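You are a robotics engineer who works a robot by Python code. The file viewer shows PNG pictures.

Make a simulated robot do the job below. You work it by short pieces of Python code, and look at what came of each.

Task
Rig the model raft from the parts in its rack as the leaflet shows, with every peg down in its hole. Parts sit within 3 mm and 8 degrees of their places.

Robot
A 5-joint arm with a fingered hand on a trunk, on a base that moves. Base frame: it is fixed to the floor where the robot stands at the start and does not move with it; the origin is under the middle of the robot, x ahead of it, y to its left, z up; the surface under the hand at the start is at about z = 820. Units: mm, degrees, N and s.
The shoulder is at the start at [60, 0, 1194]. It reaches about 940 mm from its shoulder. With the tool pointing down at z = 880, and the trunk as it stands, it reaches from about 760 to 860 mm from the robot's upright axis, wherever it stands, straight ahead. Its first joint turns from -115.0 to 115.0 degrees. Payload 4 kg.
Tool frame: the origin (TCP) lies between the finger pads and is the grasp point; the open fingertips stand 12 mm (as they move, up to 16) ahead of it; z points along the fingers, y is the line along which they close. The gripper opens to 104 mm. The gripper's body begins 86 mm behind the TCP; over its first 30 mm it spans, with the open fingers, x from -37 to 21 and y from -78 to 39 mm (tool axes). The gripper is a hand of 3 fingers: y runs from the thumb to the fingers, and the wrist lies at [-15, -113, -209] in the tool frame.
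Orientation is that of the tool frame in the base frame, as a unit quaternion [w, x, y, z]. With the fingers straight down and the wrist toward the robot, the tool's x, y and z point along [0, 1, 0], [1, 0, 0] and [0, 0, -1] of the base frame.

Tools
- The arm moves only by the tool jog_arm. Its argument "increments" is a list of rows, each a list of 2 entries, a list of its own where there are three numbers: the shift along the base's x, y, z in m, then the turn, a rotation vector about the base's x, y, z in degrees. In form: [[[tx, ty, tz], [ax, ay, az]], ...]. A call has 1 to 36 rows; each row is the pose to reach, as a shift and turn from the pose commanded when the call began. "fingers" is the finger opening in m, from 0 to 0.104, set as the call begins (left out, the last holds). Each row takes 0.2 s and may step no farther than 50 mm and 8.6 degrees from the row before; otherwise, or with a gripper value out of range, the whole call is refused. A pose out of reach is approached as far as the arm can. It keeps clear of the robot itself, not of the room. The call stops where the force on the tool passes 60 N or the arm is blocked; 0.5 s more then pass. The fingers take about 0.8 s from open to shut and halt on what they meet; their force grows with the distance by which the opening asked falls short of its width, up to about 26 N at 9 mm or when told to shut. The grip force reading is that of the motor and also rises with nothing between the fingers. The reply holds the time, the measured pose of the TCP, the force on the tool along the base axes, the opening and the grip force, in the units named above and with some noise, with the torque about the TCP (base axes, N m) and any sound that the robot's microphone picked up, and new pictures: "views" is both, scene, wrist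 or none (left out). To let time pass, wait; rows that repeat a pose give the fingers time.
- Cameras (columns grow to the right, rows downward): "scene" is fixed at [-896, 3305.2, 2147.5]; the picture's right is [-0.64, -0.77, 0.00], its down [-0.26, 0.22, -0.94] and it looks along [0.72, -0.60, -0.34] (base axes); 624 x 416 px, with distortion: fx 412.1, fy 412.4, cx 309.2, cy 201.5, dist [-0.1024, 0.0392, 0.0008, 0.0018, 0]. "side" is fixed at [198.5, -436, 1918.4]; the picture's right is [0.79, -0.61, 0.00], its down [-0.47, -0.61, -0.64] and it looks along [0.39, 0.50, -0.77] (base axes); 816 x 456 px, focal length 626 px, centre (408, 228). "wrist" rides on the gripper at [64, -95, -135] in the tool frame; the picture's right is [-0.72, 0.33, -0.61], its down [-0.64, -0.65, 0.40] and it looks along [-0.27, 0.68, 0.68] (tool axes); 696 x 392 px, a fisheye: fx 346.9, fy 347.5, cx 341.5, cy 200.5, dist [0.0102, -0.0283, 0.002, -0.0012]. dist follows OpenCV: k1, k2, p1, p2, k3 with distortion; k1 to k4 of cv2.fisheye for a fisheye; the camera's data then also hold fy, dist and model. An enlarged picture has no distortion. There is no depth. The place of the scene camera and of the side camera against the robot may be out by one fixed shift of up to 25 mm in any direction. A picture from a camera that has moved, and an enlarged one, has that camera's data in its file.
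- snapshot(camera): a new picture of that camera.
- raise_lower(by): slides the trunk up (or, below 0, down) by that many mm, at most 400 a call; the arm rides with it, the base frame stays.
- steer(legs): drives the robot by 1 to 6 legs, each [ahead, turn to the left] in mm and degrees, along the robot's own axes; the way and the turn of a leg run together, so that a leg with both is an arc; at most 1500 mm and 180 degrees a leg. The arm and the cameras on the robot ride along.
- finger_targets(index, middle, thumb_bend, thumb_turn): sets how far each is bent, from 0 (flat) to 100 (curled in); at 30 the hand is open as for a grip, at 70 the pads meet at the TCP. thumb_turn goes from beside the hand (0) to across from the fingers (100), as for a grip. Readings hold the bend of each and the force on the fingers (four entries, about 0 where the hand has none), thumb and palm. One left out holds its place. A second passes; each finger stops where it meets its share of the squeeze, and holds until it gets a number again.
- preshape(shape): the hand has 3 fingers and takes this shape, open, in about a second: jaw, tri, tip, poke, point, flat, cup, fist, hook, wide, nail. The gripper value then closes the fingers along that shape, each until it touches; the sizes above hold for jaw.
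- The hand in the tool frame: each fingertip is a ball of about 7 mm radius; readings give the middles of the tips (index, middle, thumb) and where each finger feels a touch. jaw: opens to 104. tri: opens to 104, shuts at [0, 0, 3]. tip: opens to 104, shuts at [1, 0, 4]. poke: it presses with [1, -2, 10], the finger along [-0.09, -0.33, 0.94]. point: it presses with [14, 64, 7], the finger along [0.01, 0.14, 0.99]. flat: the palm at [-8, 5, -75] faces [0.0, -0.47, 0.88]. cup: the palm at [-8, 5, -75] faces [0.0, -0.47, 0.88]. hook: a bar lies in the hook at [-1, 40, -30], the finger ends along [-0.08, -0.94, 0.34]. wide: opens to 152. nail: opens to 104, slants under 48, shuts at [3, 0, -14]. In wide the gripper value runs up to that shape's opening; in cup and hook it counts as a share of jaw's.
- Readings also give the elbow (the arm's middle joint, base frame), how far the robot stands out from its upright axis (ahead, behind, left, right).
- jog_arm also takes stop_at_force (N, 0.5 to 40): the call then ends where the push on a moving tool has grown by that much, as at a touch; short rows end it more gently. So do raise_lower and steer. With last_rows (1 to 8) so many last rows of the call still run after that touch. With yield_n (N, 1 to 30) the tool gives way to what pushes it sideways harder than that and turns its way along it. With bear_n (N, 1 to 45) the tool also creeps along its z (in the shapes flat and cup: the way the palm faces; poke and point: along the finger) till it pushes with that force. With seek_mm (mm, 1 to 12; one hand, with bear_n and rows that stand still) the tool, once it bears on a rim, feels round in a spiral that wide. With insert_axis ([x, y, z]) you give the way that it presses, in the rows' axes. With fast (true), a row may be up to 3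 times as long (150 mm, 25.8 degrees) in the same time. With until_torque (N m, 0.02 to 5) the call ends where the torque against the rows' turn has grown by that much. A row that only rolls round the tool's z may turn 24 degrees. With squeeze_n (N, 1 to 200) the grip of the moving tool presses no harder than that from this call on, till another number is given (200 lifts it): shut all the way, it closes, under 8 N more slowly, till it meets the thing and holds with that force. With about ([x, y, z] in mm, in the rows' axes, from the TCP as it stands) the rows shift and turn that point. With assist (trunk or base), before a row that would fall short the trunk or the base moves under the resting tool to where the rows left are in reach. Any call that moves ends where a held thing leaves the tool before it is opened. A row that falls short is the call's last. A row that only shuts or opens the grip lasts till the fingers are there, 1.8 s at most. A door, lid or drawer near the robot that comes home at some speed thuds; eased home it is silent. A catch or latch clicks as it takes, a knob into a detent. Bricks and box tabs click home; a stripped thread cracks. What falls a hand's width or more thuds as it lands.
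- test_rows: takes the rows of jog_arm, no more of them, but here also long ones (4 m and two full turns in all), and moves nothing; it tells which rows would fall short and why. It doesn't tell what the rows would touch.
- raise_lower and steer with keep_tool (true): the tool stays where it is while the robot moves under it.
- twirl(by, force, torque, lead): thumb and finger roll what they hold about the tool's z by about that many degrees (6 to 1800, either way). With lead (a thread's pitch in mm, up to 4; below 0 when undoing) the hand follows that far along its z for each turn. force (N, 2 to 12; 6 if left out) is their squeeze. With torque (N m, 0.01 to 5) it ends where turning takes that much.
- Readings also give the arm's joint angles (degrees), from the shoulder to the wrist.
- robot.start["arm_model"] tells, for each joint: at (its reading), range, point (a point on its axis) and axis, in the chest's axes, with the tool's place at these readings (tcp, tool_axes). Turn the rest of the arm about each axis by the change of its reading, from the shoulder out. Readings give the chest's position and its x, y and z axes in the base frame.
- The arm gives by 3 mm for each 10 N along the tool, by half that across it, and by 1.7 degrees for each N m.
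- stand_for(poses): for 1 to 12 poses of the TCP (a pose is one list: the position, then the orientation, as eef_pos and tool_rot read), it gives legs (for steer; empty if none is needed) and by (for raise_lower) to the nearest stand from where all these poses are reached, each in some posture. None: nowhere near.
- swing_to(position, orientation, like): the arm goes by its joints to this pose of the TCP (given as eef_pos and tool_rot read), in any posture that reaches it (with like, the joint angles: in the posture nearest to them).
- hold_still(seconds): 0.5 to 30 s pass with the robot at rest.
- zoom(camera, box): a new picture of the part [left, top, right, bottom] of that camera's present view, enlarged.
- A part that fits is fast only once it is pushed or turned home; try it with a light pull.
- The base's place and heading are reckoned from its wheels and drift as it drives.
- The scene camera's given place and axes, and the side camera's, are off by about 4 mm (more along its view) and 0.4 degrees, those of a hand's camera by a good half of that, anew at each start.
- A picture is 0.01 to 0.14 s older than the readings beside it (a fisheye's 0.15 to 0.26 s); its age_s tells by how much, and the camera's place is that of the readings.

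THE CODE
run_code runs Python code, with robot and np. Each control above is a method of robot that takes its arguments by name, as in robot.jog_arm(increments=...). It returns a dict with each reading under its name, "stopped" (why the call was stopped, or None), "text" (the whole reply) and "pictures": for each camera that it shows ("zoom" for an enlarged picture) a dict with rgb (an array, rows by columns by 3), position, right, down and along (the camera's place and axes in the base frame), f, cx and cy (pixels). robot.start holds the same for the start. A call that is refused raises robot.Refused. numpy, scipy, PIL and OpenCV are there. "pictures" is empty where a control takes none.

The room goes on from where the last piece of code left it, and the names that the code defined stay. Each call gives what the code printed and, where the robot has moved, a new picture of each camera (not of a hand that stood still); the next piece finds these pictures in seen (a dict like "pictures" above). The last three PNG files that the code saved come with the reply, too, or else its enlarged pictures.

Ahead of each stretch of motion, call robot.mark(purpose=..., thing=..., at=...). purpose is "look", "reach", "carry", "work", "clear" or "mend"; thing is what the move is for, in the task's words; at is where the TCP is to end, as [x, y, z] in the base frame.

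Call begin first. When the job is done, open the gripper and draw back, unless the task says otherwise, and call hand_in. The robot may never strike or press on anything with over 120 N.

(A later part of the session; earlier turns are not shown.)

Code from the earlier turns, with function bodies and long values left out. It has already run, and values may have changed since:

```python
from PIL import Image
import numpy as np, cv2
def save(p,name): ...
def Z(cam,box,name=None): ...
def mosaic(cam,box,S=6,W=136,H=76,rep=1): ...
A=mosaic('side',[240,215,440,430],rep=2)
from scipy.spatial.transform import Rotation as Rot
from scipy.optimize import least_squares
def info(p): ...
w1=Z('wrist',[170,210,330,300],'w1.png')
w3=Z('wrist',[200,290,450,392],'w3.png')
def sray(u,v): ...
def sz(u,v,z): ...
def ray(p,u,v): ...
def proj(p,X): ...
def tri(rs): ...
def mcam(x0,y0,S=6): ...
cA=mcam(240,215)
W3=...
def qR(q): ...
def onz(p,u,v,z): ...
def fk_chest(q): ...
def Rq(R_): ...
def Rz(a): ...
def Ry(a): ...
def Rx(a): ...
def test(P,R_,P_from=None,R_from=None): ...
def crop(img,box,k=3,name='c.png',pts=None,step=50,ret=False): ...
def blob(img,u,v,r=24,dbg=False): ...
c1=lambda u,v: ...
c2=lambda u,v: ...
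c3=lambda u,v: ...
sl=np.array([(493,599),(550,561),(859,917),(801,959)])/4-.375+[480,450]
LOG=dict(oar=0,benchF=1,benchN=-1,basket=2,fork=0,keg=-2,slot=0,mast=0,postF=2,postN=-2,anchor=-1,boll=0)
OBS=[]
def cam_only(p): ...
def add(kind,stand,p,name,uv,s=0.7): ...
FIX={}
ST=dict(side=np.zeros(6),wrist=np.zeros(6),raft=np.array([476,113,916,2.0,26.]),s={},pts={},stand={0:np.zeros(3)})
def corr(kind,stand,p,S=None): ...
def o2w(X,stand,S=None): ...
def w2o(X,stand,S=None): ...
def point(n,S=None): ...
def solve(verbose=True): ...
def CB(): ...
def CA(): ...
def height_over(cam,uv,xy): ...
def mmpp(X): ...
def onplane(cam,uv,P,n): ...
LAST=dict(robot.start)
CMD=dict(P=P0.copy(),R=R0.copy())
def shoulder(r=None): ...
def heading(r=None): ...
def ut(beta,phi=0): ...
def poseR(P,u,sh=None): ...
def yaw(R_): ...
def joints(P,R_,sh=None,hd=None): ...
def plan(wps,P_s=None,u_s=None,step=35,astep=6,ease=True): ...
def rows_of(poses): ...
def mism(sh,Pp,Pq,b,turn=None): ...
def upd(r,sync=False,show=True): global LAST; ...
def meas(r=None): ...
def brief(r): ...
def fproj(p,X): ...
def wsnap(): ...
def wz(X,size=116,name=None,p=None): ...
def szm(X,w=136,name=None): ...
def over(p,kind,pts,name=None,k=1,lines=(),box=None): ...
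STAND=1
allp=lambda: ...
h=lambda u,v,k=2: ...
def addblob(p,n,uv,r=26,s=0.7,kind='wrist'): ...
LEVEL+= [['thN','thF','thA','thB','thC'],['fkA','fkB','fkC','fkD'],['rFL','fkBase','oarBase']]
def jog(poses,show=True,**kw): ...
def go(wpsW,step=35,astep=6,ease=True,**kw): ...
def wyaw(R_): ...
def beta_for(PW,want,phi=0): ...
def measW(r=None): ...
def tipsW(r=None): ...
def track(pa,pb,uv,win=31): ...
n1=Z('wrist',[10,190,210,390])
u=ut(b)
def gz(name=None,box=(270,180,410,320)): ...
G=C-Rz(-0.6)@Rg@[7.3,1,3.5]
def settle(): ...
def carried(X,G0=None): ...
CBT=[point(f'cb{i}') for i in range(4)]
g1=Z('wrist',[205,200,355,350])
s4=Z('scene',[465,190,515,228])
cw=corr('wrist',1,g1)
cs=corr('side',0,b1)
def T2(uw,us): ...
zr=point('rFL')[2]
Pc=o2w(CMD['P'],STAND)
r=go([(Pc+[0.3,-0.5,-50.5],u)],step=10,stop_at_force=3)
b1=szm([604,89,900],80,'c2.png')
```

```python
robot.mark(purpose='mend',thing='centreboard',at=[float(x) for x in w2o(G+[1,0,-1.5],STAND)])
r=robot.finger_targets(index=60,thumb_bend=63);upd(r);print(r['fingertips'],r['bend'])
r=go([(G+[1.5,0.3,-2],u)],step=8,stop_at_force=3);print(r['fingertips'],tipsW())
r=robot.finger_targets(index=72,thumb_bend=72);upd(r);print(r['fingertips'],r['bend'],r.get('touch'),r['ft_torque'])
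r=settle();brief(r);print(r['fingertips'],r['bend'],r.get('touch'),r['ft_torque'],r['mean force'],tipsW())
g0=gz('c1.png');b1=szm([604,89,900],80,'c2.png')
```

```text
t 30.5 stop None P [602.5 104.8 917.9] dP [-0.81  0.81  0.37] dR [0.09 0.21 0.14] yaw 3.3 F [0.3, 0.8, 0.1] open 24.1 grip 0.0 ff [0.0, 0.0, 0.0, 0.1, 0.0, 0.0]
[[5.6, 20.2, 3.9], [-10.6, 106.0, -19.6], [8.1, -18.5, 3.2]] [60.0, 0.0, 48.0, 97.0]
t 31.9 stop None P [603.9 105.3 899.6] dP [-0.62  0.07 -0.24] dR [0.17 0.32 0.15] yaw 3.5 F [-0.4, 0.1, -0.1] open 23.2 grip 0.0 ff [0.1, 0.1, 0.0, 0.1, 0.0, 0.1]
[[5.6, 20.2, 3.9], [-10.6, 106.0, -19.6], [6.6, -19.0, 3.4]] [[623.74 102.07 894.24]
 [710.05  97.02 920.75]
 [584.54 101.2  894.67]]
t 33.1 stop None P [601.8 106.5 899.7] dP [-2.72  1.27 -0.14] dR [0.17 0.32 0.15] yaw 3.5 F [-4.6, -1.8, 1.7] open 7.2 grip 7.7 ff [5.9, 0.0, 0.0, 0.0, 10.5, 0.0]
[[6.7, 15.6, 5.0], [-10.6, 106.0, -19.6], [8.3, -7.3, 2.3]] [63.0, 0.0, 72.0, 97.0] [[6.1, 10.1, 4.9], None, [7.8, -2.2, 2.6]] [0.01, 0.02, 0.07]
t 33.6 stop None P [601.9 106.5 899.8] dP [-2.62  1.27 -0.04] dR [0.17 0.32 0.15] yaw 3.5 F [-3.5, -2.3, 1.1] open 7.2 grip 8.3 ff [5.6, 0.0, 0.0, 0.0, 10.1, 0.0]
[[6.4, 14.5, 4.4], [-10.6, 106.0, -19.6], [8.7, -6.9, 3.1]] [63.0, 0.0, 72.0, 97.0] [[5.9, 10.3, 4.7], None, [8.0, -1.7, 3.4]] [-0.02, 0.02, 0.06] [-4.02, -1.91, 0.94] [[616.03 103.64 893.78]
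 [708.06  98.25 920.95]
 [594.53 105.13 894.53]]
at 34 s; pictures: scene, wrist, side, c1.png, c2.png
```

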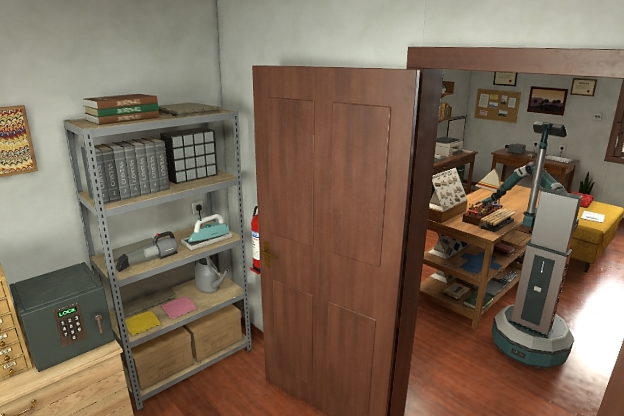

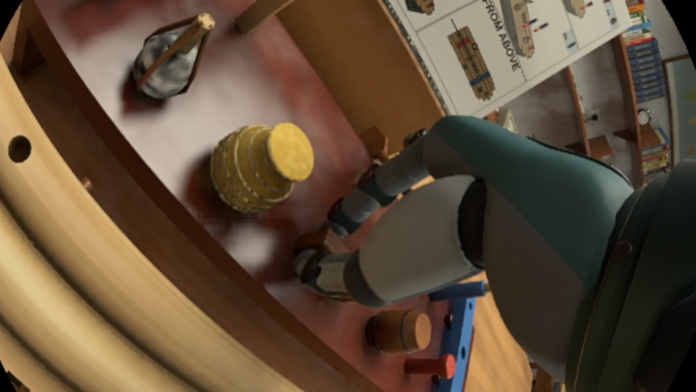

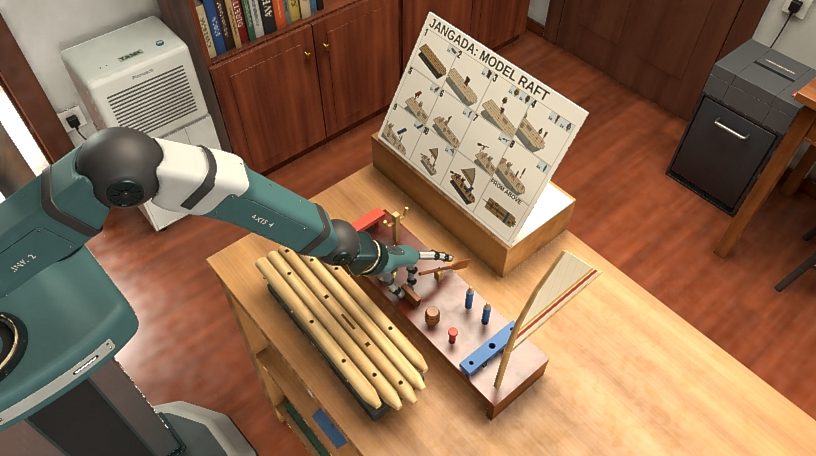

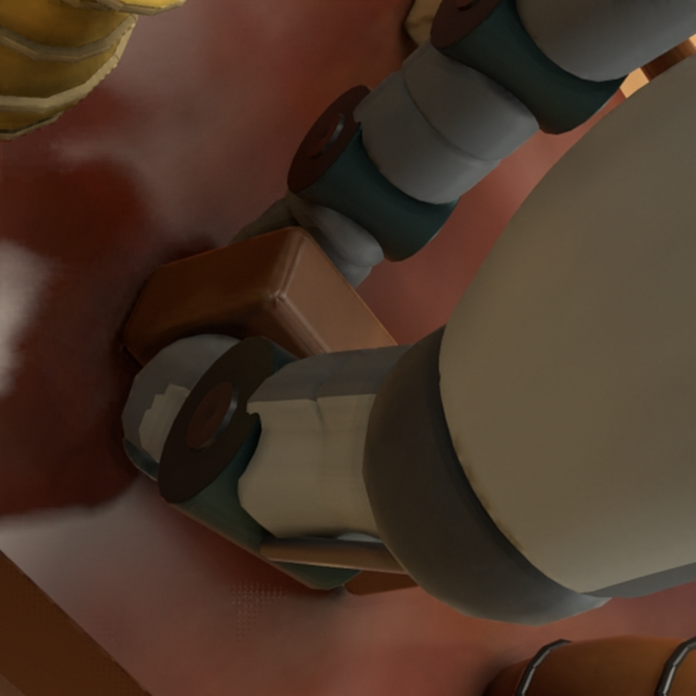

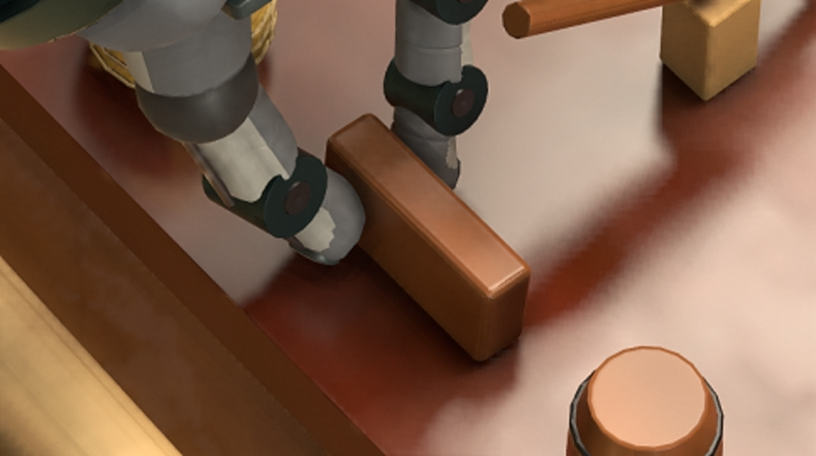

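```python
robot.mark(purpose='carry',thing='centreboard',at=[float(x) for x in w2o(point('slot')+[-1,8,16],STAND)])
Pc=o2w(CMD['P'],STAND)
r=go([(Pc+[-3.2,0,0.5],u),(Pc+[-3.6,0,5],u)],step=3,ease=False,stop_at_force=5)
r=settle();brief(r);print(r['fingertips'],r['bend'],r.get('touch'),r['ft_torque'],r['mean force'],tipsW())
g1=gz('c1.png');b1=szm([604,89,900],80,'c2.png')
```

```text
t 34.7 stop None P [600.4 106.7 904.3] dP [-0.52  1.5  -0.54] dR [0.17 0.32 0.2 ] yaw 3.5 F [-0.9, -0.8, -1.3] open 7.6 grip 7.1 ff [6.8, 0.0, 0.0, 0.0, 7.6, 0.0]
t 35.2 stop None P [600.4 106.6 904.4] dP [-0.52  1.4  -0.44] dR [0.09 0.24 0.22] yaw 3.5 F [-0.7, 0.5, -1.9] open 7.6 grip 7.3 ff [7.0, 0.0, 0.0, 0.0, 7.8, 0.0]
[[6.9, 16.0, 4.9], [-10.6, 106.0, -19.6], [10.4, -6.3, 1.4]] [62.0, 0.0, 73.0, 97.0] [[6.8, 11.6, 5.7], None, [9.5, -1.4, 2.9]] [-0.01, -0.01, 0.06] [-0.62, -0.53, -1.22] [[616.01 104.17 897.77]
 [706.53  98.41 925.7 ]
 [593.53 107.36 900.29]]
at 35 s; pictures: scene, wrist, side, c1.png, c2.png
```

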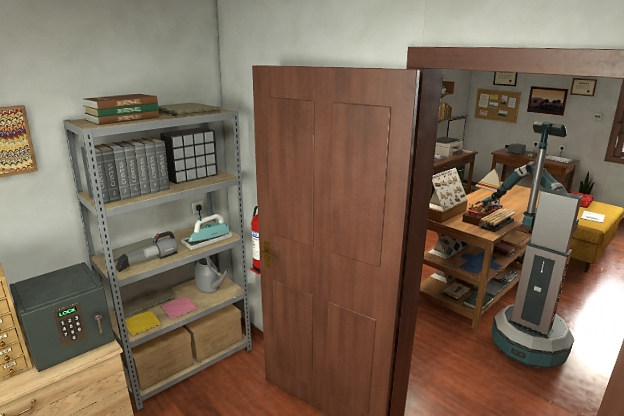

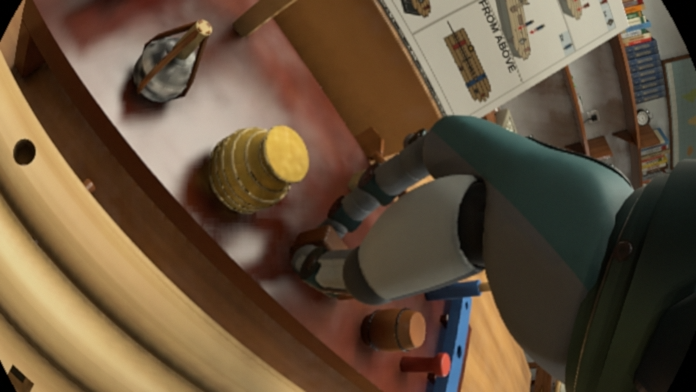

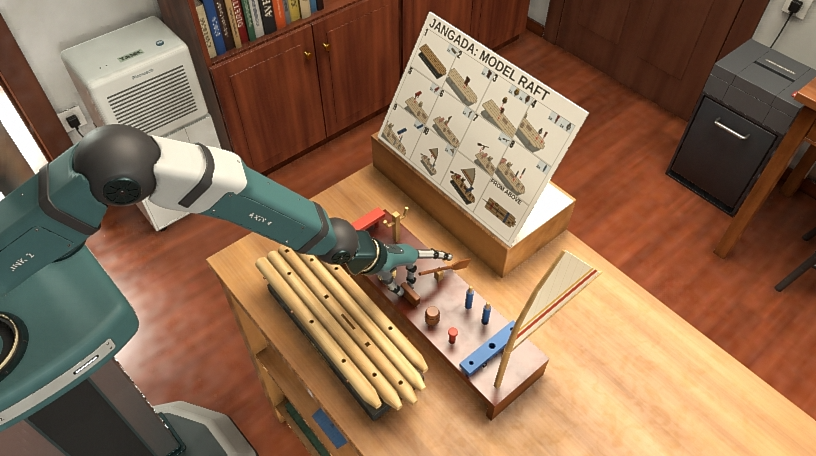

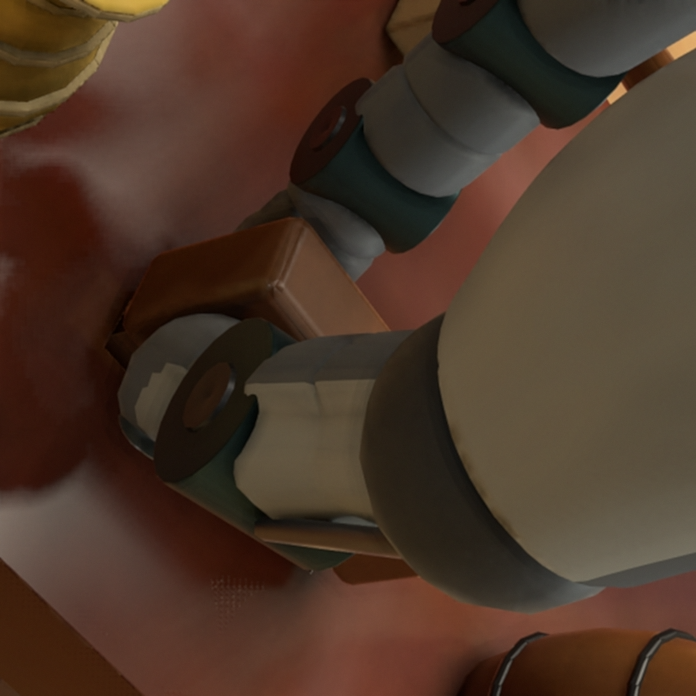

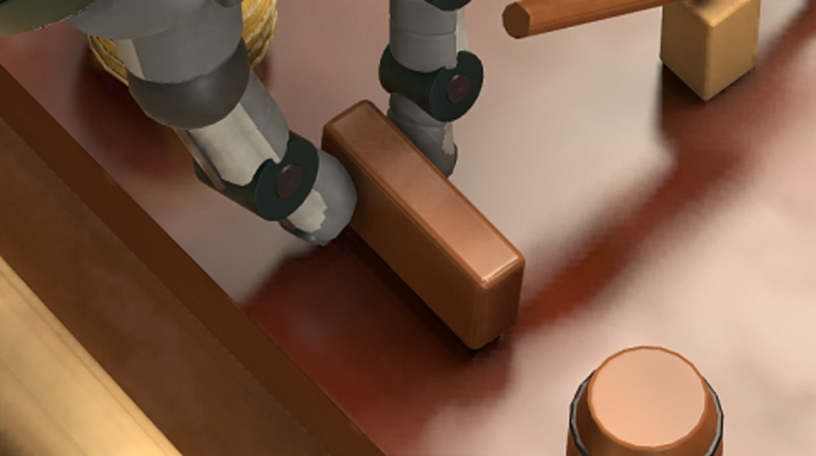

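```python
robot.mark(purpose='mend',thing='centreboard',at=[float(x) for x in w2o(G+[1.5,0,-1.5],STAND)])
r=robot.finger_targets(index=61,thumb_bend=65,thumb_turn=95.2);upd(r);print(r['fingertips'],r['bend'])
r=go([(G+[1.6,-0.5,-1.5],u)],step=4,ease=False);print(r['fingertips'],tipsW())
r=robot.finger_targets(index=72,thumb_bend=69.5);upd(r);print(r['fingertips'],r['bend'],r.get('touch'),r['ft_torque'])
r=settle();brief(r);print(r['fingertips'],r['bend'],r.get('touch'),r['ft_torque'],r['mean force'],tipsW())
```

```text
t 36.4 stop None P [600.1 106.1 905.5] dP [-0.82  0.9   0.66] dR [0.09 0.21 0.05] yaw 3.3 F [-0.5, 0.5, 0.3] open 18.9 grip 0.0 ff [0.1, 0.0, 0.0, 0.0, 0.1, 0.0]
[[7.0, 17.5, 3.6], [-10.6, 106.0, -19.6], [7.3, -15.8, 4.5]] [61.0, 0.0, 45.0, 97.0]
t 37.2 stop None P [603.1 104.9 900.9] dP [-1.52  0.47  0.56] dR [0.09 0.21 0.07] yaw 3.3 F [-0.7, -0.2, -0.1] open 18.3 grip 0.1 ff [0.0, 0.0, 0.0, 0.0, 0.0, 0.0]
[[6.1, 19.2, 3.7], [-10.6, 106.0, -19.6], [6.0, -14.2, 3.1]] [[621.94 102.1  895.63]
 [709.2   96.38 922.24]
 [588.57 100.58 896.36]]
t 38.5 stop None P [603.1 105.  901. ] dP [-1.52  0.57  0.66] dR [0.09 0.21 0.07] yaw 3.3 F [0.0, 0.1, 0.1] open 7.5 grip 5.1 ff [5.1, 0.1, 0.0, 0.0, 5.2, 0.0]
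[[5.7, 11.9, 3.9], [-10.6, 106.0, -19.6], [4.6, -11.0, 3.8]] [66.0, 0.0, 69.0, 99.0] [[6.0, 6.6, 3.9], None, [5.0, -5.1, 3.0]] [-0.01, 0.02, -0.01]
t 39.0 stop None P [603.1 105.  901. ] dP [-1.52  0.57  0.66] dR [0.09 0.21 0.07] yaw 3.3 F [0.5, 0.5, 0.5] open 7.8 grip 5.2 ff [4.9, 0.0, 0.0, 0.0, 4.9, 0.0]
[[5.7, 11.9, 3.9], [-10.6, 106.0, -19.6], [6.3, -10.5, 2.5]] [66.0, 0.0, 69.0, 98.0] [[5.8, 6.9, 4.1], None, [5.6, -5.3, 2.8]] [0.0, -0.04, -0.02] [0.06, 0.15, 0.5] [[614.67 101.42 895.67]
 [709.2   96.48 922.34]
 [592.25 101.31 896.94]]
at 39 s; pictures: scene, wrist, side
```

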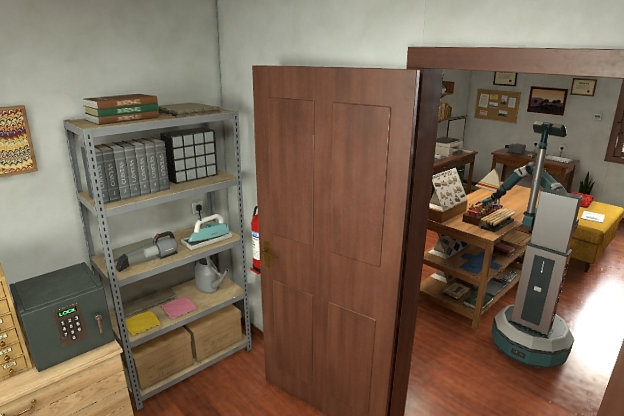

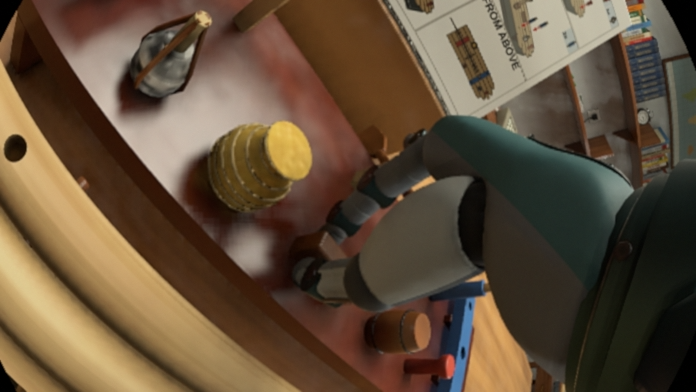

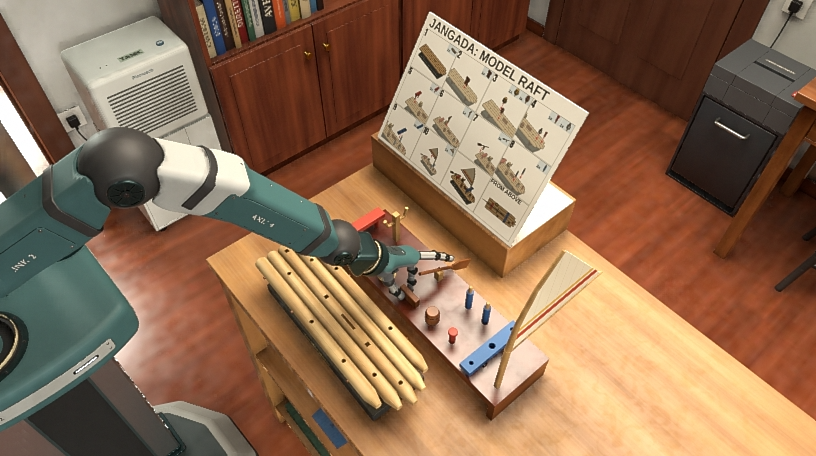

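```python
GW=measW();g0=gz()
robot.mark(purpose='carry',thing='centreboard',at=[float(x) for x in w2o(point('slot')+[-1,8,16],STAND)])
Pc=o2w(CMD['P'],STAND)
r=go([(Pc+[-0.3,-0.6,10],u),(Pc+[-0.3,-0.8,90],u)],step=12,stop_at_force=3);print(r['fingertips'],r.get('touch'))
settle()
g1=Z('wrist',[205,200,355,350]);over(g1,'wrist',carried(CBT),'c1.png',k=2);b1=szm(measW()[0]+[0,-5,-35],90);over(b1,'side',carried(CBT),'c2.png',k=2)
```

```text
t 43.0 stop None P [604.1 104.7 989.9] dP [-0.23  1.07 -0.44] dR [-0.08  0.22  0.22] yaw 3.4 F [0.5, -0.1, 0.4] open 7.8 grip 4.8 ff [4.9, 0.1, 0.0, 0.0, 4.8, 0.0]
[[5.7, 11.9, 3.9], [-10.6, 106.0, -19.6], [7.7, -11.3, 2.4]] [[6.0, 7.7, 3.8], None, [5.9, -4.8, 3.5]]
at 44 s; pictures: scene, wrist, side, c1.png, c2.png
```

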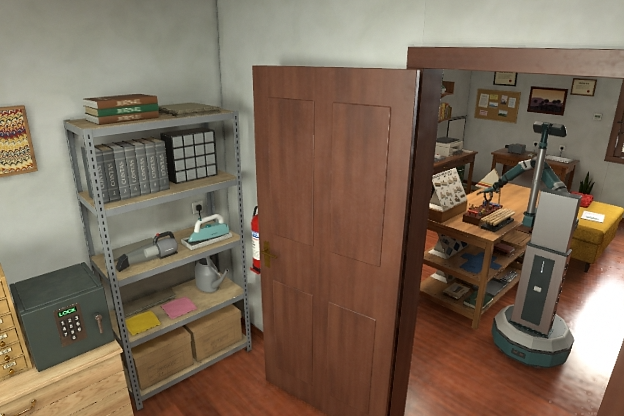

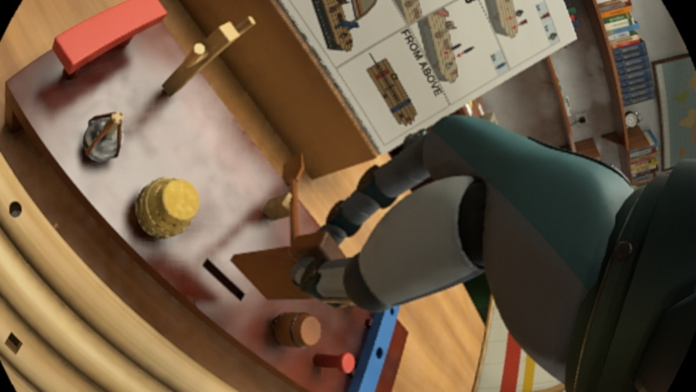

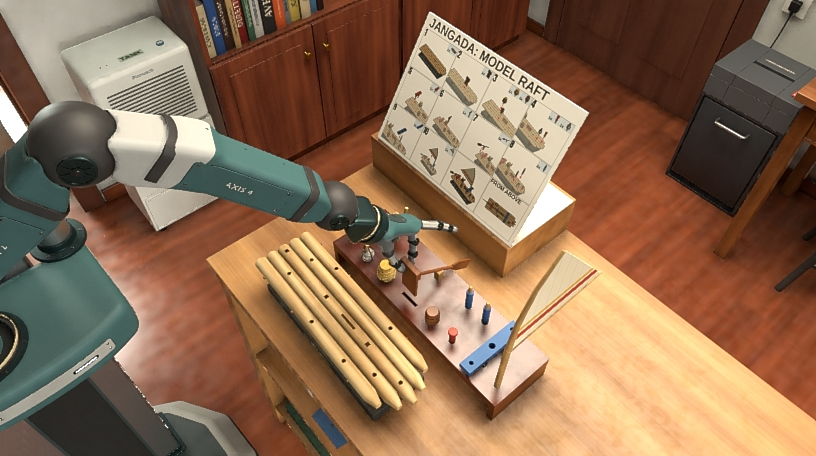

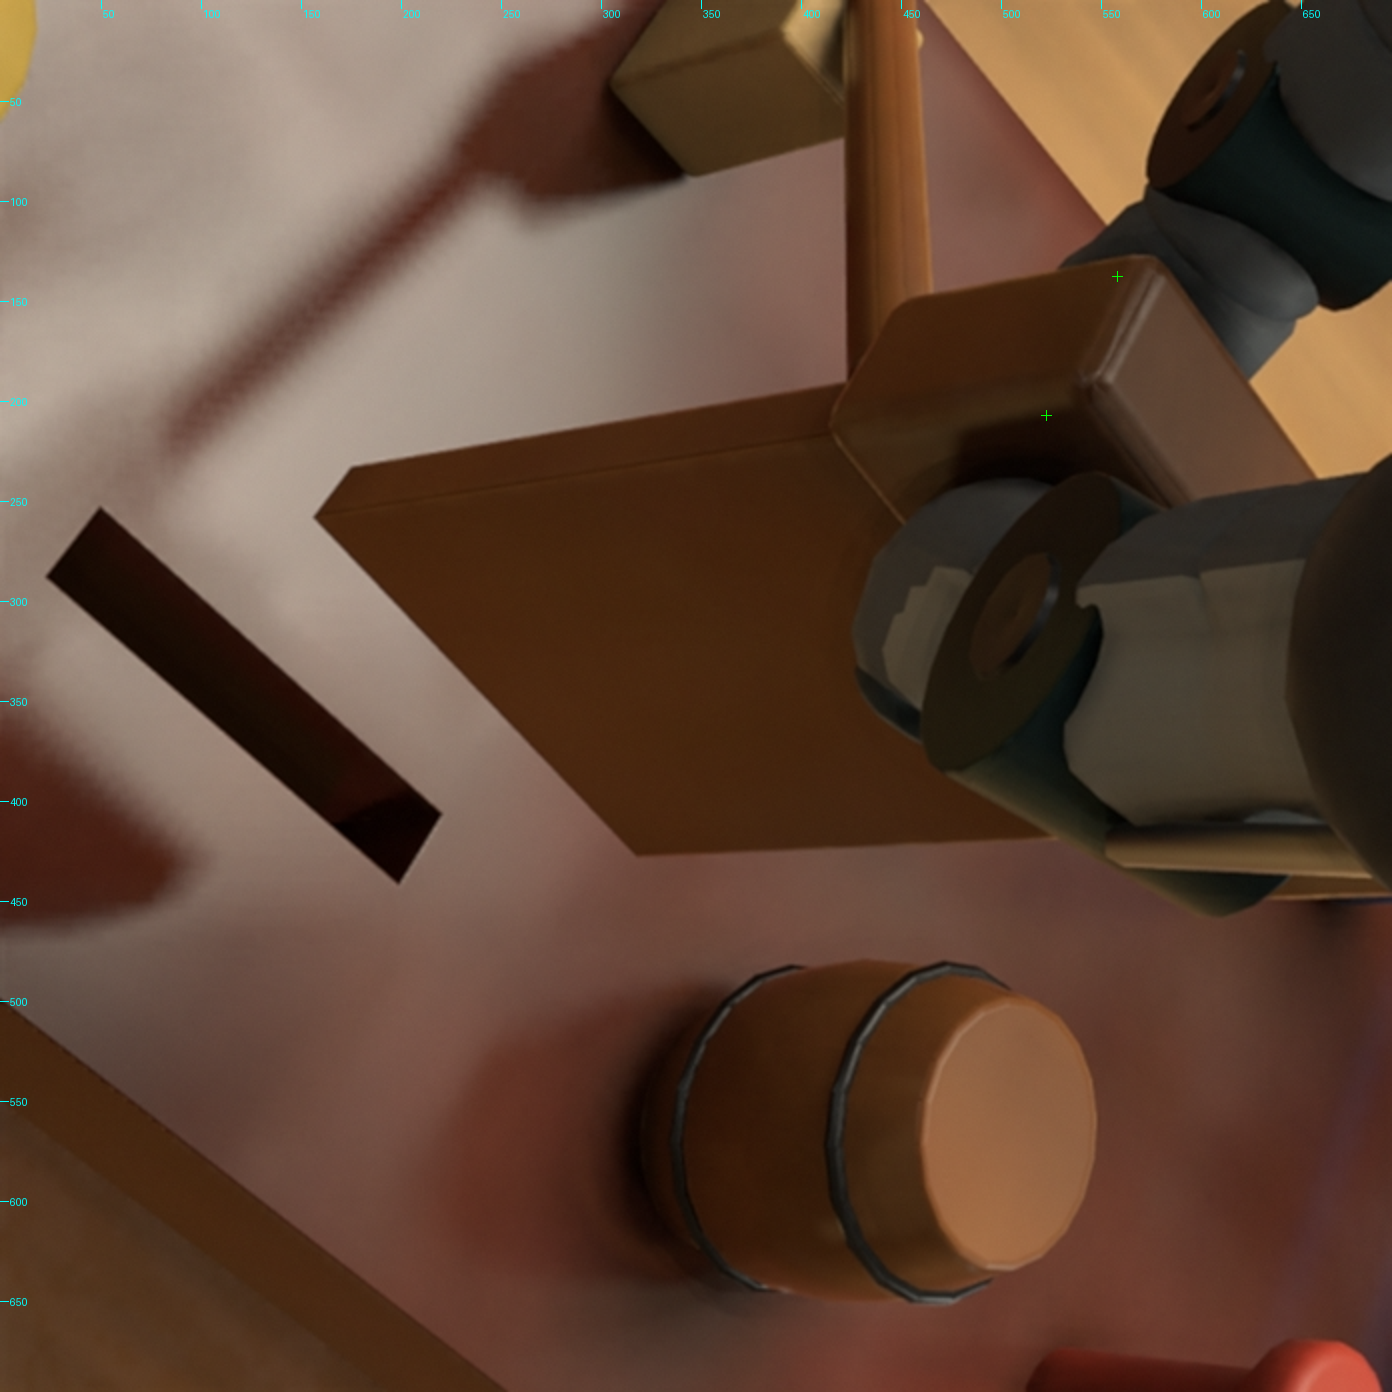

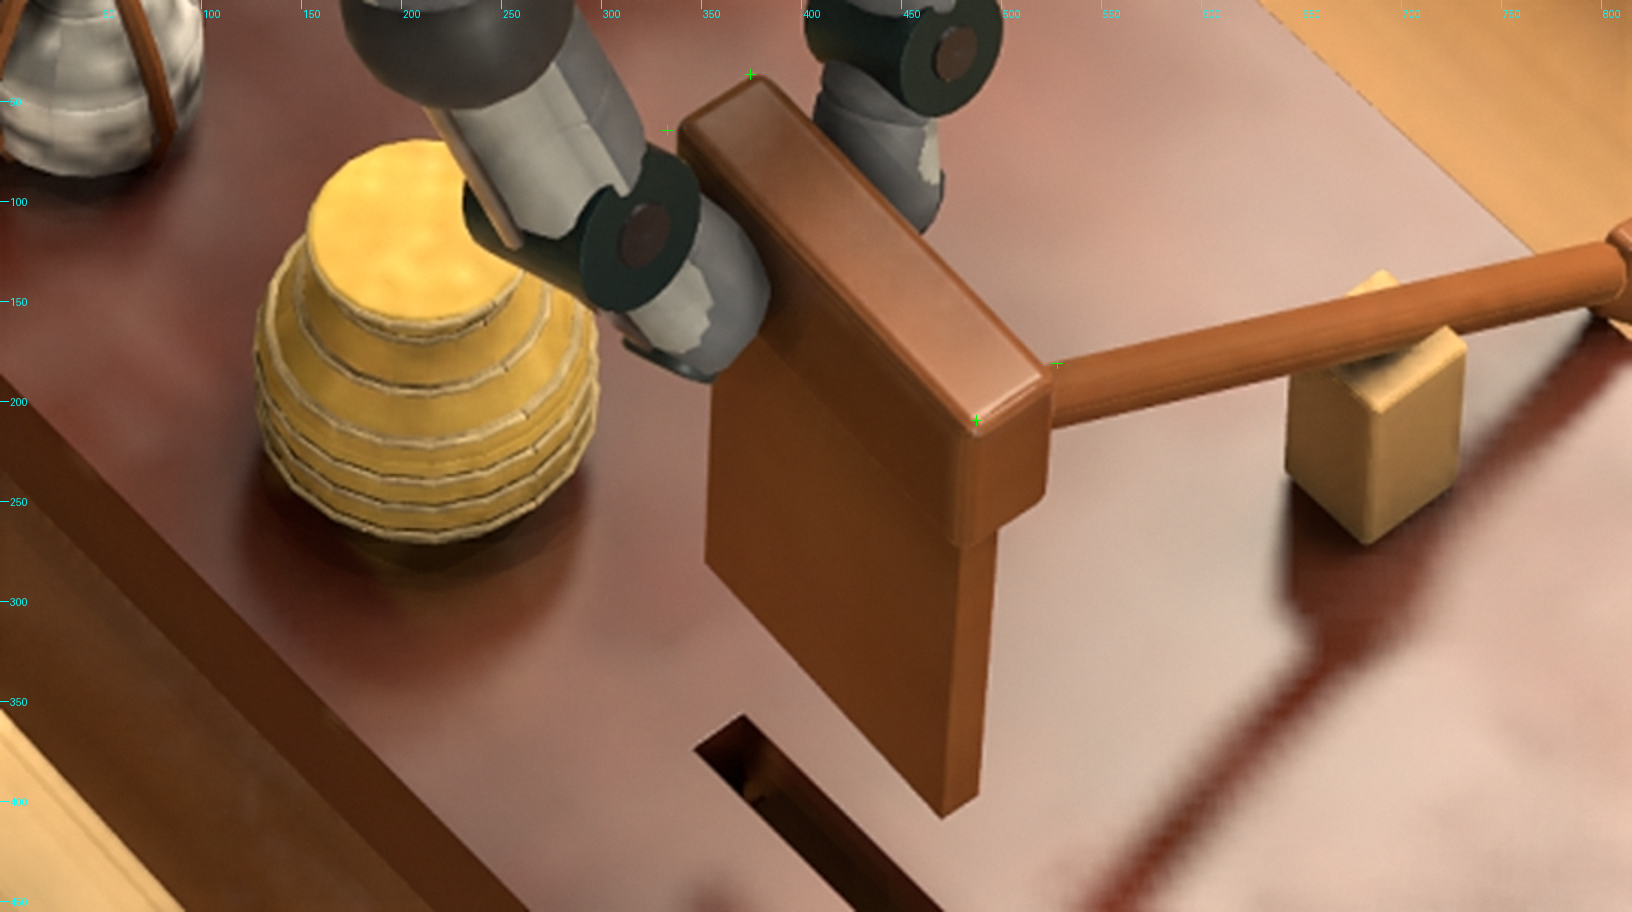

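```python
def fitpose(model,obs,X0,R_0,dims0=(),dsig=None,verbose=True):
    """model(dims)->dict name->local xyz ; obs: list of (cam,name,uv,sigma)"""
    def un(x): return x[:3],Rot.from_rotvec(np.radians(x[3:6])).as_matrix()@R_0,x[6:]
    def res(x):
        t,R_,d=un(x);M=model(d);r=[]
        for c,n,uv,s in obs: r+=list((proj(c,t+R_@np.array(M[n]))-uv)/s)
        if dsig is not None: r+=list((d-dims0)/dsig)
        return np.array(r)
    sol=least_squares(res,np.r_[X0,0,0,0,dims0]);t,R_,d=un(sol.x)
    if verbose:
        sd=np.sqrt(np.diag(np.linalg.pinv(sol.jac.T@sol.jac)))
        print('t',t,'rot',Rot.from_matrix(R_).as_euler('xyz',degrees=True),'dims',d,'rms %.2f'%np.sqrt(np.mean(sol.fun**2)),'sd',sd[:6])
    return t,R_,d
def board(d):
    T,W,L_,ht,hw,hh=d;M={}
    for a,sy in(('a',1),('f',-1)):
        for n,sx in(('n',-1),('x',1)):
            M['b'+a+n]=[sx*T/2,sy*W/2,-L_];M['h'+a+n]=[sx*ht/2,sy*hw/2,0.3];M['t'+a+n]=[sx*ht/2,sy*hw/2,hh]
    return M
cw=corr('wrist',1,g1);cs=corr('side',0,b1)
for uw,us in [((46,577),(693,749)),((100,506),(744,713))]: print(tri([ray(cw,*h(*uw)),ray(cs,*h(*us))]))
ob=[(cw,n,h(*uv),s) for n,uv,s in [('ban',(314,517),.7),('bax',(351,467),.7),('bfn',(636,856),.7),('tax',(1157,252),2.5),('tan',(1090,385),2.5),('han',(828,428),2.5),('hax',(907,297),2.5)]]
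ob+=[(cs,n,h(*uv),s) for n,uv,s in [('ban',(704,563),.7),('bfn',(942,819),.7),('bfx',(979,795),.7),('tan',(676,124),1.5),('tax',(760,71),1.5),('tfx',(1055,378),1.5),('tfn',(973,436),1.5),('hfn',(962,549),1.5),('hfx',(1045,496),1.5)]]
tb,Rb,BD=fitpose(board,ob,[605,89,974],Rz(3),np.array([4.5,39.7,55,10.6,46.6,21]))
PW,RW=measW();TB=RW.T@(tb-PW);RB=RW.T@Rb;print(TB,RB[:,2],RW[2])
S_=np.array([onz(CA(),*uv,point('slot')[2]-0.1) for uv in sl]);print('slot',np.linalg.norm(S_-np.roll(S_,1,0),axis=1))
ub=RB[:,2];Rp=Rz(-.6)@poseR(w2o(point('slot')+[-1,8,70],1),ub);print('yaw at slot',Rot.from_matrix(Rp@RB).as_euler('xyz',degrees=True),ST['raft'][3])
```

```text
(array([600.85, 110.29, 883.92]), [np.float64(0.9927000314185968), np.float64(0.9927000314184302)])
(array([608.  , 110.74, 883.9 ]), [np.float64(1.0019496311253118), np.float64(1.0019496311256049)])
t [605.41  88.39 975.17] rot [ 1.88 -0.16  0.19] dims [ 4.78 39.75 57.5  10.59 47.49 20.27] rms 3.45 sd [0.12 0.08 0.3  0.09 0.13 0.14]
[-3.44  1.09 16.15] [-0.3  -0.01 -0.95] [-0.27 -0.   -0.96]
slot [40.61  5.39 40.45  5.56]
yaw at slot [0.   0.   0.39] 1.957314864642568
at 44 s; pictures: none, as the robot has not moved
```

```python
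from scipy.ndimage import map_coordinates
def rim(n,S=None):
    S=S or ST;c=point(n,S);a=S['raft'][3]
    if n in('oar','fork','mast','slot'):
        hx,hy=(2.73,20.27) if n=='slot' else (4.2,4.2)
        cs_=[(-hx,-hy),(hx,-hy),(hx,hy),(-hx,hy),(-hx,-hy)];q=np.vstack([np.linspace(cs_[i],cs_[i+1],14)[1:-1] for i in range(4)])
    else:
        t=np.linspace(0,2*np.pi,48,endpoint=False);q=4.22*np.c_[np.cos(t),np.sin(t)]
    z=np.sqrt(169-q[:,0]**2)-13
    return c+np.c_[q,z]@Rz(a).T
def match(img,uv,rad=14,d=1.5,mask=None):
    g=cv2.GaussianBlur(np.log(img[...,0].astype(np.float32)+15),(0,0),0.8)
    t=np.roll(uv,-1,0)-np.roll(uv,1,0);nn=np.c_[t[:,1],-t[:,0]];nn/=np.linalg.norm(nn,axis=1)[:,None]
    if np.mean(np.sum(nn*(uv-uv.mean(0)),1))<0: nn=-nn
    if mask is not None: uv=uv[mask];nn=nn[mask]
    def sc(S_):
        o=uv[None]+S_[:,None]+d*nn;i=uv[None]+S_[:,None]-d*nn
        v=map_coordinates(g,[o[...,1],o[...,0]],order=1,mode='nearest')-map_coordinates(g,[i[...,1],i[...,0]],order=1,mode='nearest')
        return np.tanh(v/0.7).mean(1)
    best=np.zeros(2)
    for r_,st in((rad,1.),(1.5,.1)):
        gr=np.arange(-r_,r_+1e-6,st);S_=np.stack(np.meshgrid(gr,gr),-1).reshape(-1,2)+best;s=sc(S_);best=S_[s.argmax()]
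    return best,s.max()
ST['pose']={}
def pkey(stand,p): return (stand,)+tuple(np.round(p['position'],1))
_corr0=corr
def corr(kind,stand,p,S=None):
    S=S or ST;c=_corr0(kind,stand,p,S)
    if kind=='wrist':
        e=S.get('pose',{}).get(pkey(stand,p))
        if e is not None:
            Q=Rot.from_rotvec(np.radians(e[3:])).as_matrix();c['position']=c['position']+e[:3]
            for k in('right','down','along'): c[k]=Q@c[k]
    return c
def solve(verbose=True):
    for o in OBS:
        n=o[3]
        if n not in LOG and n not in FIX and n not in ST['pts']:
            rs=[ray(corr(q[0],q[1],q[2]),q[4],q[5]) for q in OBS if q[3]==n]
            ST['pts'][n]=tri(rs)[0] if len(rs)>1 else onz(corr(o[0],o[1],o[2]),o[4],o[5],885)
    sk=list(ST['s']);pk=list(ST['pts']);tk=[k for k in ST['stand'] if k!=0];qk=list({pkey(o[1],o[2]) for o in OBS if o[0]=='wrist'})
    grp={}
    for i,o in enumerate(OBS): grp.setdefault((o[0],o[1],tuple(o[2]['position']),o[2]['f'],o[2]['cx'],o[2]['cy']),[]).append(i)
    UV=np.array([o[4:6] for o in OBS]);SG=np.array([o[6] for o in OBS])[:,None];names={o[3] for o in OBS}
    def unpack(x):
        S=dict(side=x[:6],wrist=x[6:12],raft=x[12:17]);i=17
        S['s']=dict(zip(sk,x[i:i+len(sk)]));i+=len(sk)
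        S['pts']=dict(zip(pk,x[i:i+3*len(pk)].reshape(-1,3)));i+=3*len(pk)
        S['stand']={0:np.zeros(3),**dict(zip(tk,x[i:i+3*len(tk)].reshape(-1,3)))};i+=3*len(tk)
        S['pose']=dict(zip(qk,x[i:].reshape(-1,6)));return S
    x0=np.concatenate([ST['side'],ST['wrist'],ST['raft'],[ST['s'][k] for k in sk]]+[ST['pts'][k] for k in pk]+[ST['stand'][k] for k in tk]+[ST['pose'].get(k,np.zeros(6)) for k in qk])
    def res(x):
        S=unpack(x);pp={n:point(n,S) for n in names};E=np.zeros((len(OBS),2))
        for key,idx in grp.items():
            o=OBS[idx[0]];E[idx]=proj(corr(o[0],o[1],o[2],S),np.array([pp[OBS[i][3]] for i in idx]))
        r=list(((E-UV)/SG).ravel())
        r+=list(S['side']/[12,12,12,.3,.3,.3])+list(S['wrist']/[1.5,1.5,1.5,.2,.2,.2])
        for g in LEVEL:
            for n in g[1:]: r.append((S['pts'][n][2]-S['pts'][g[0]][2])/.2)
        for k in tk: r+=list(S['stand'][k]/[30,30,3])
        for k in qk: r+=list(S['pose'][k]/[.7,.7,.7,.15,.15,.15])
        return np.array(r)
    sol=least_squares(res,x0,loss='soft_l1',f_scale=2.0,max_nfev=12,x_scale='jac')
    ST.update(unpack(sol.x));r=res(sol.x)
    if verbose:
        print('rms',np.sqrt(np.mean(r**2)));print('side',ST['side'],'wrist',ST['wrist'],'raft',ST['raft']);print({k:round(float(v),1) for k,v in ST['s'].items()});print(ST['stand'])
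        for k in qk: print('  ',[float(x) for x in k],ST['pose'][k])
        for i,o in enumerate(OBS):
            if np.hypot(*r[2*i:2*i+2])>3: print('  big',i,o[0],o[1],o[3],r[2*i:2*i+2]*o[6])
def holeobs(kind,stand,p,img,names,rad=14,thr=0.45,s=0.6,verbose=True):
    c=corr(kind,stand,p);out=[]
    for n in names:
        uv=proj(c,rim(n))
        if uv.min()<4 or uv[:,0].max()>img.shape[1]-4 or uv[:,1].max()>img.shape[0]-4: continue
        sh,q=match(img,uv,rad)
        if verbose: print(n,sh,round(q,2),end='; ')
        if q>thr: out.append((kind,stand,cam_only(p),n,*(proj(c,point(n))+sh),s))
    if verbose: print()
    return out
def same(o,p): return o[2]['f']==p['f'] and o[2]['cx']==p['cx'] and np.allclose(o[2]['position'],p['position'])
for kind,st,p,img,names in [('side',0,cA,A,list(LOG)),('wrist',0,w1,w1['rgb'],['oar','benchF','benchN','basket','fork']),('wrist',0,w3,w3['rgb'],list(W3)),('wrist',1,n1,n1['rgb'],list(LOG))]:
    nw=holeobs(kind,st,p,img,names,rad=6);OBS[:]=[o for o in OBS if not(same(o,p) and o[3] in LOG)]+nw
ww=Z('wrist',[0,180,212,392]);OBS+=holeobs('wrist',1,ww,ww['rgb'],list(LOG),rad=14)
for n,uv in dict(rsAX=(100,506),rsAN=(46,577),rsFN=(399,885),rsFX=(443,814),kegT=(1008,1132),oarBase=(694,178)).items(): add('wrist',1,g1,n,h(*uv),1.0 if n[0]=='r' else 2)
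b2=szm([604,89,885],80,'c2.png')
```

```text
oar [ 0.1 -0.8] 0.86; benchF [ 0.3 -0.8] 0.82; benchN [ 0.  -0.6] 0.81; basket [ 0.6 -0.7] 0.89; fork [ 0.3 -0.6] 0.84; keg [-0.1 -0.7] 0.84; slot [-0.6 -1.5] 0.77; mast [ 0.3 -0.7] 0.84; postF [ 0.6 -0.8] 0.88; postN [ 0.1 -0.5] 0.78; anchor [ 0.1 -0.7] 0.84; boll [ 0.3 -0.8] 0.8; 
oar [ 0.9 -0.4] 0.85; benchF [ 0.9 -0.3] 0.83; benchN [ 0.9 -0.2] 0.83; basket [ 1.  -0.3] 0.93; 
oar [ 0.4 -0.4] 0.88; benchF [ 0.5 -0.3] 0.88; benchN [ 0.5 -0.3] 0.88; basket [ 0.5 -0.3] 0.94; fork [ 0.6 -0.2] 0.89; keg [ 0.5 -0.3] 0.91; mast [ 0.6 -0.4] 0.86; postF [ 0.5 -0.5] 0.92; postN [ 0.6 -0.3] 0.85; 
basket [-0.1 -0.2] 0.85; fork [-0.6  0.7] 0.7; slot [-0.8  0.1] 0.67; mast [0.5 0.4] 0.8; postF [ 0.4 -0.3] 0.86; postN [0.2 2. ] 0.69; anchor [0.5 0.9] 0.75; boll [0.7 0.3] 0.74; 
basket [ 9.6 -5.2] 0.76; fork [ 12.2 -10.5] 0.66; slot [ 4.7 -9.8] 0.63; mast [ 3.  -8.5] 0.75; postF [ 1.7 -5.8] 0.87; postN [  5.5 -14.1] 0.64; anchor [ 2.1 -9.5] 0.74; boll [ 0.9 -7.2] 0.74;
at 44 s; pictures: c2.png
```

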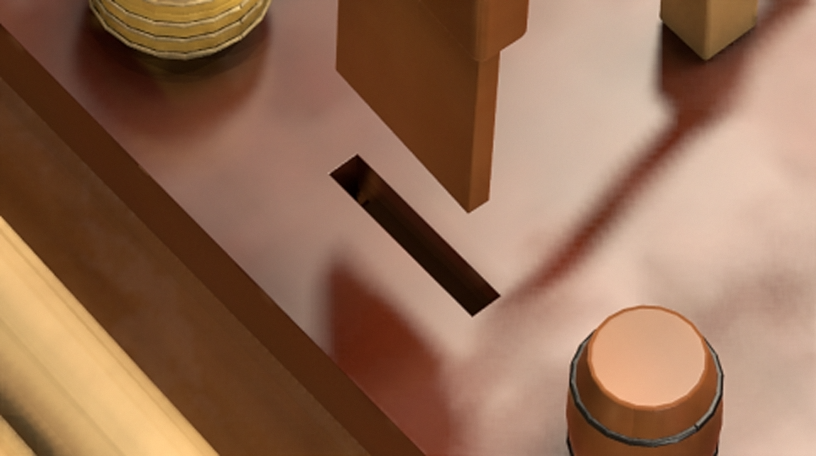

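```python
for n,uv in dict(rsAN=(330,174.5),rsAX=(358,154),rsFX=(500.5,296),rsFN=(472,317)).items(): add('side',0,b2,n,uv,1.2)
LEVEL.append(['rFL','rsAN','rsAX','rsFX','rsFN'])
import time;t0=time.time();solve();print(time.time()-t0)
cw=corr('wrist',1,g1);cs=corr('side',0,b1)
ob=[((cw if o[0]['f']==cw['f'] else cs),)+o[1:] for o in ob]
tb,Rb,BD=fitpose(board,ob,[605,89,974],Rz(3),np.array([4.5,39.7,55,10.6,46.6,21]))
g1b=Z('wrist',[205,200,355,350]);print(track(g1,g1b,[h(100,506),h(314,517)])-[h(100,506),h(314,517)],g1b['position'],g1['position'])
```

```text
rms 0.4017075974055781
side [  2.06   0.86 -11.33  -0.19  -0.12  -0.4 ] wrist [-1.04  1.19  0.01 -0.06 -0.07 -0.11] raft [476.04 105.93 907.62   1.86  26.03]
{'oar': 210.1, 'benchF': 160.0, 'basket': 112.0, 'fork': 70.0, 'keg': 42.0, 'mast': -60.1, 'anchor': -115.1, 'boll': -155.2}
{0: array([0., 0., 0.]), 1: array([ 0.23, -8.31, -0.6 ])}
   [0.0, 251.4, 231.1, 1338.8] [-0.01  0.16  0.01  0.04 -0.05  0.02]
   [1.0, 217.2, 125.6, 1338.3] [0.26 0.14 0.28 0.02 0.05 0.01]
   [1.0, 499.6, 214.0, 1074.7] [ 0.74 -0.25 -0.78  0.02 -0.03 -0.02]
   [1.0, 505.8, 195.4, 1103.5] [-1.51 -0.31  0.33 -0.04  0.12 -0.  ]
1.5739221572875977
t [605.55  87.52 974.56] rot [1.72 0.53 1.16] dims [ 4.94 39.87 57.15 10.73 46.91 20.71] rms 0.38 sd [0.12 0.08 0.3  0.09 0.13 0.14]
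[[0.04 0.23]
 [0.25 0.  ]] [ 505.8  195.4 1103.5] [ 505.8  195.4 1103.5]
at 44 s; pictures: 174_zoom.png
```

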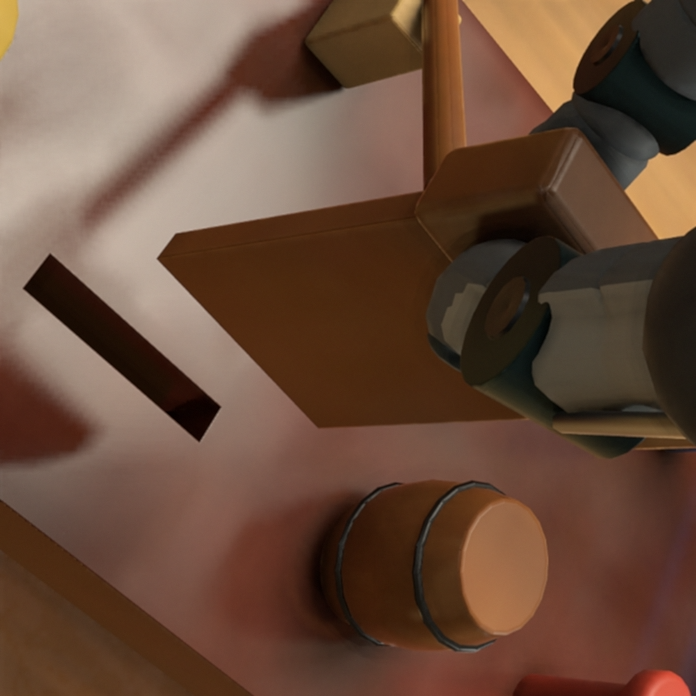

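```python
def toolC(p):
    """tool pose in the world, corrected by wrist picture p"""
    P,R_=measW();e=ST['pose'].get(pkey(STAND,p),np.zeros(6));c=_corr0('wrist',STAND,p)['position']
    Q=Rot.from_rotvec(np.radians(e[3:])).as_matrix();return c+e[:3]+Q@(P-c),Q@R_
def hand_for(Xref,ref_t,RP,Rdes,w=(1,1,1),u0=None,verbose=True):
    """hand (P world,u) so that the tool-frame point ref_t is at Xref and the part (RP in tool axes) is near Rdes"""
    Qs=Rz(ST['stand'][STAND][2]);u0=RP@Rdes[2] if u0 is None else u0
    e1=np.cross(u0,[0,1,0]);e1/=np.linalg.norm(e1);e2=np.cross(u0,e1)
    def f(x):
        uu=u0+e1*x[0]+e2*x[1];uu/=np.linalg.norm(uu);P=np.array(Xref,float)
        for i in range(5): R_=Qs@poseR(w2o(P,STAND),uu);P=Xref-R_@ref_t
        return P,uu,Rot.from_matrix(R_@RP@Rdes.T).as_rotvec(degrees=True)
    s=least_squares(lambda x:f(x)[2]*w,[0,0]);P,uu,e=f(s.x)
    if verbose: print('hand',P,'u',uu,'left',e)
    return P,uu
PW,RW=toolC(g1);RB=RW.T@Rb;REF=RW.T@(tb+Rb@[0,0,-57]-PW)
RAFT=lambda:Rz(ST['raft'][3])
Ph,uh=hand_for(point('slot')+[0,0,3],REF,RB,RAFT(),w=(.5,1,2))
robot.mark(purpose='carry',thing='centreboard',at=[float(x) for x in w2o(Ph+[0,0,-60],STAND)])
r=go([(Ph+[60,0,20],uh),(Ph+[8,0,16],uh),(Ph,uh)],step=22);settle()
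def wholes(names=None,rad=14,boxes=None):
    global OBS
    p=wsnap();c=corr('wrist',STAND,p);out=[]
    for n in names or LOG:
        uv=fproj(c,point(n))[0]
        if not(6<uv[0]<690 and 6<uv[1]<386): continue
        z=wz(point(n),116,p=p);print('',end='');out+=holeobs('wrist',STAND,z,z['rgb'],[n],rad=rad)
    return out
g1=wz(point('slot')+[0,0,15],130);b1=szm(point('slot')+[0,0,25],90)
def mpts(model,t,R_,d): return t+np.array(list(model(d).values()))@R_.T
PW,RW=measW();tb=PW+RW@REF-RW@RB@[0,0,-57];Rb=RW@RB
over(g1,'wrist',mpts(board,tb,Rb,BD),'c1.png',k=2,lines=[rim('slot')]);over(b1,'side',mpts(board,tb,Rb,BD),'c2.png',k=2,lines=[rim('slot')])
```

```text
hand [472.94 114.97 982.68] u [-0.31  0.   -0.95] left [-0.64  0.06 -0.03]
t 45.8 stop None P [471.6 124.  983.6] dP [-0.87  1.53  0.92] dR [ 0.11 -0.02  0.2 ] yaw 4.3 F [0.2, -0.2, -0.9] open 7.8 grip 4.3 ff [4.8, 0.1, 0.0, 0.0, 4.8, 0.0]
at 46 s; pictures: scene, wrist, side, c1.png, c2.png
```

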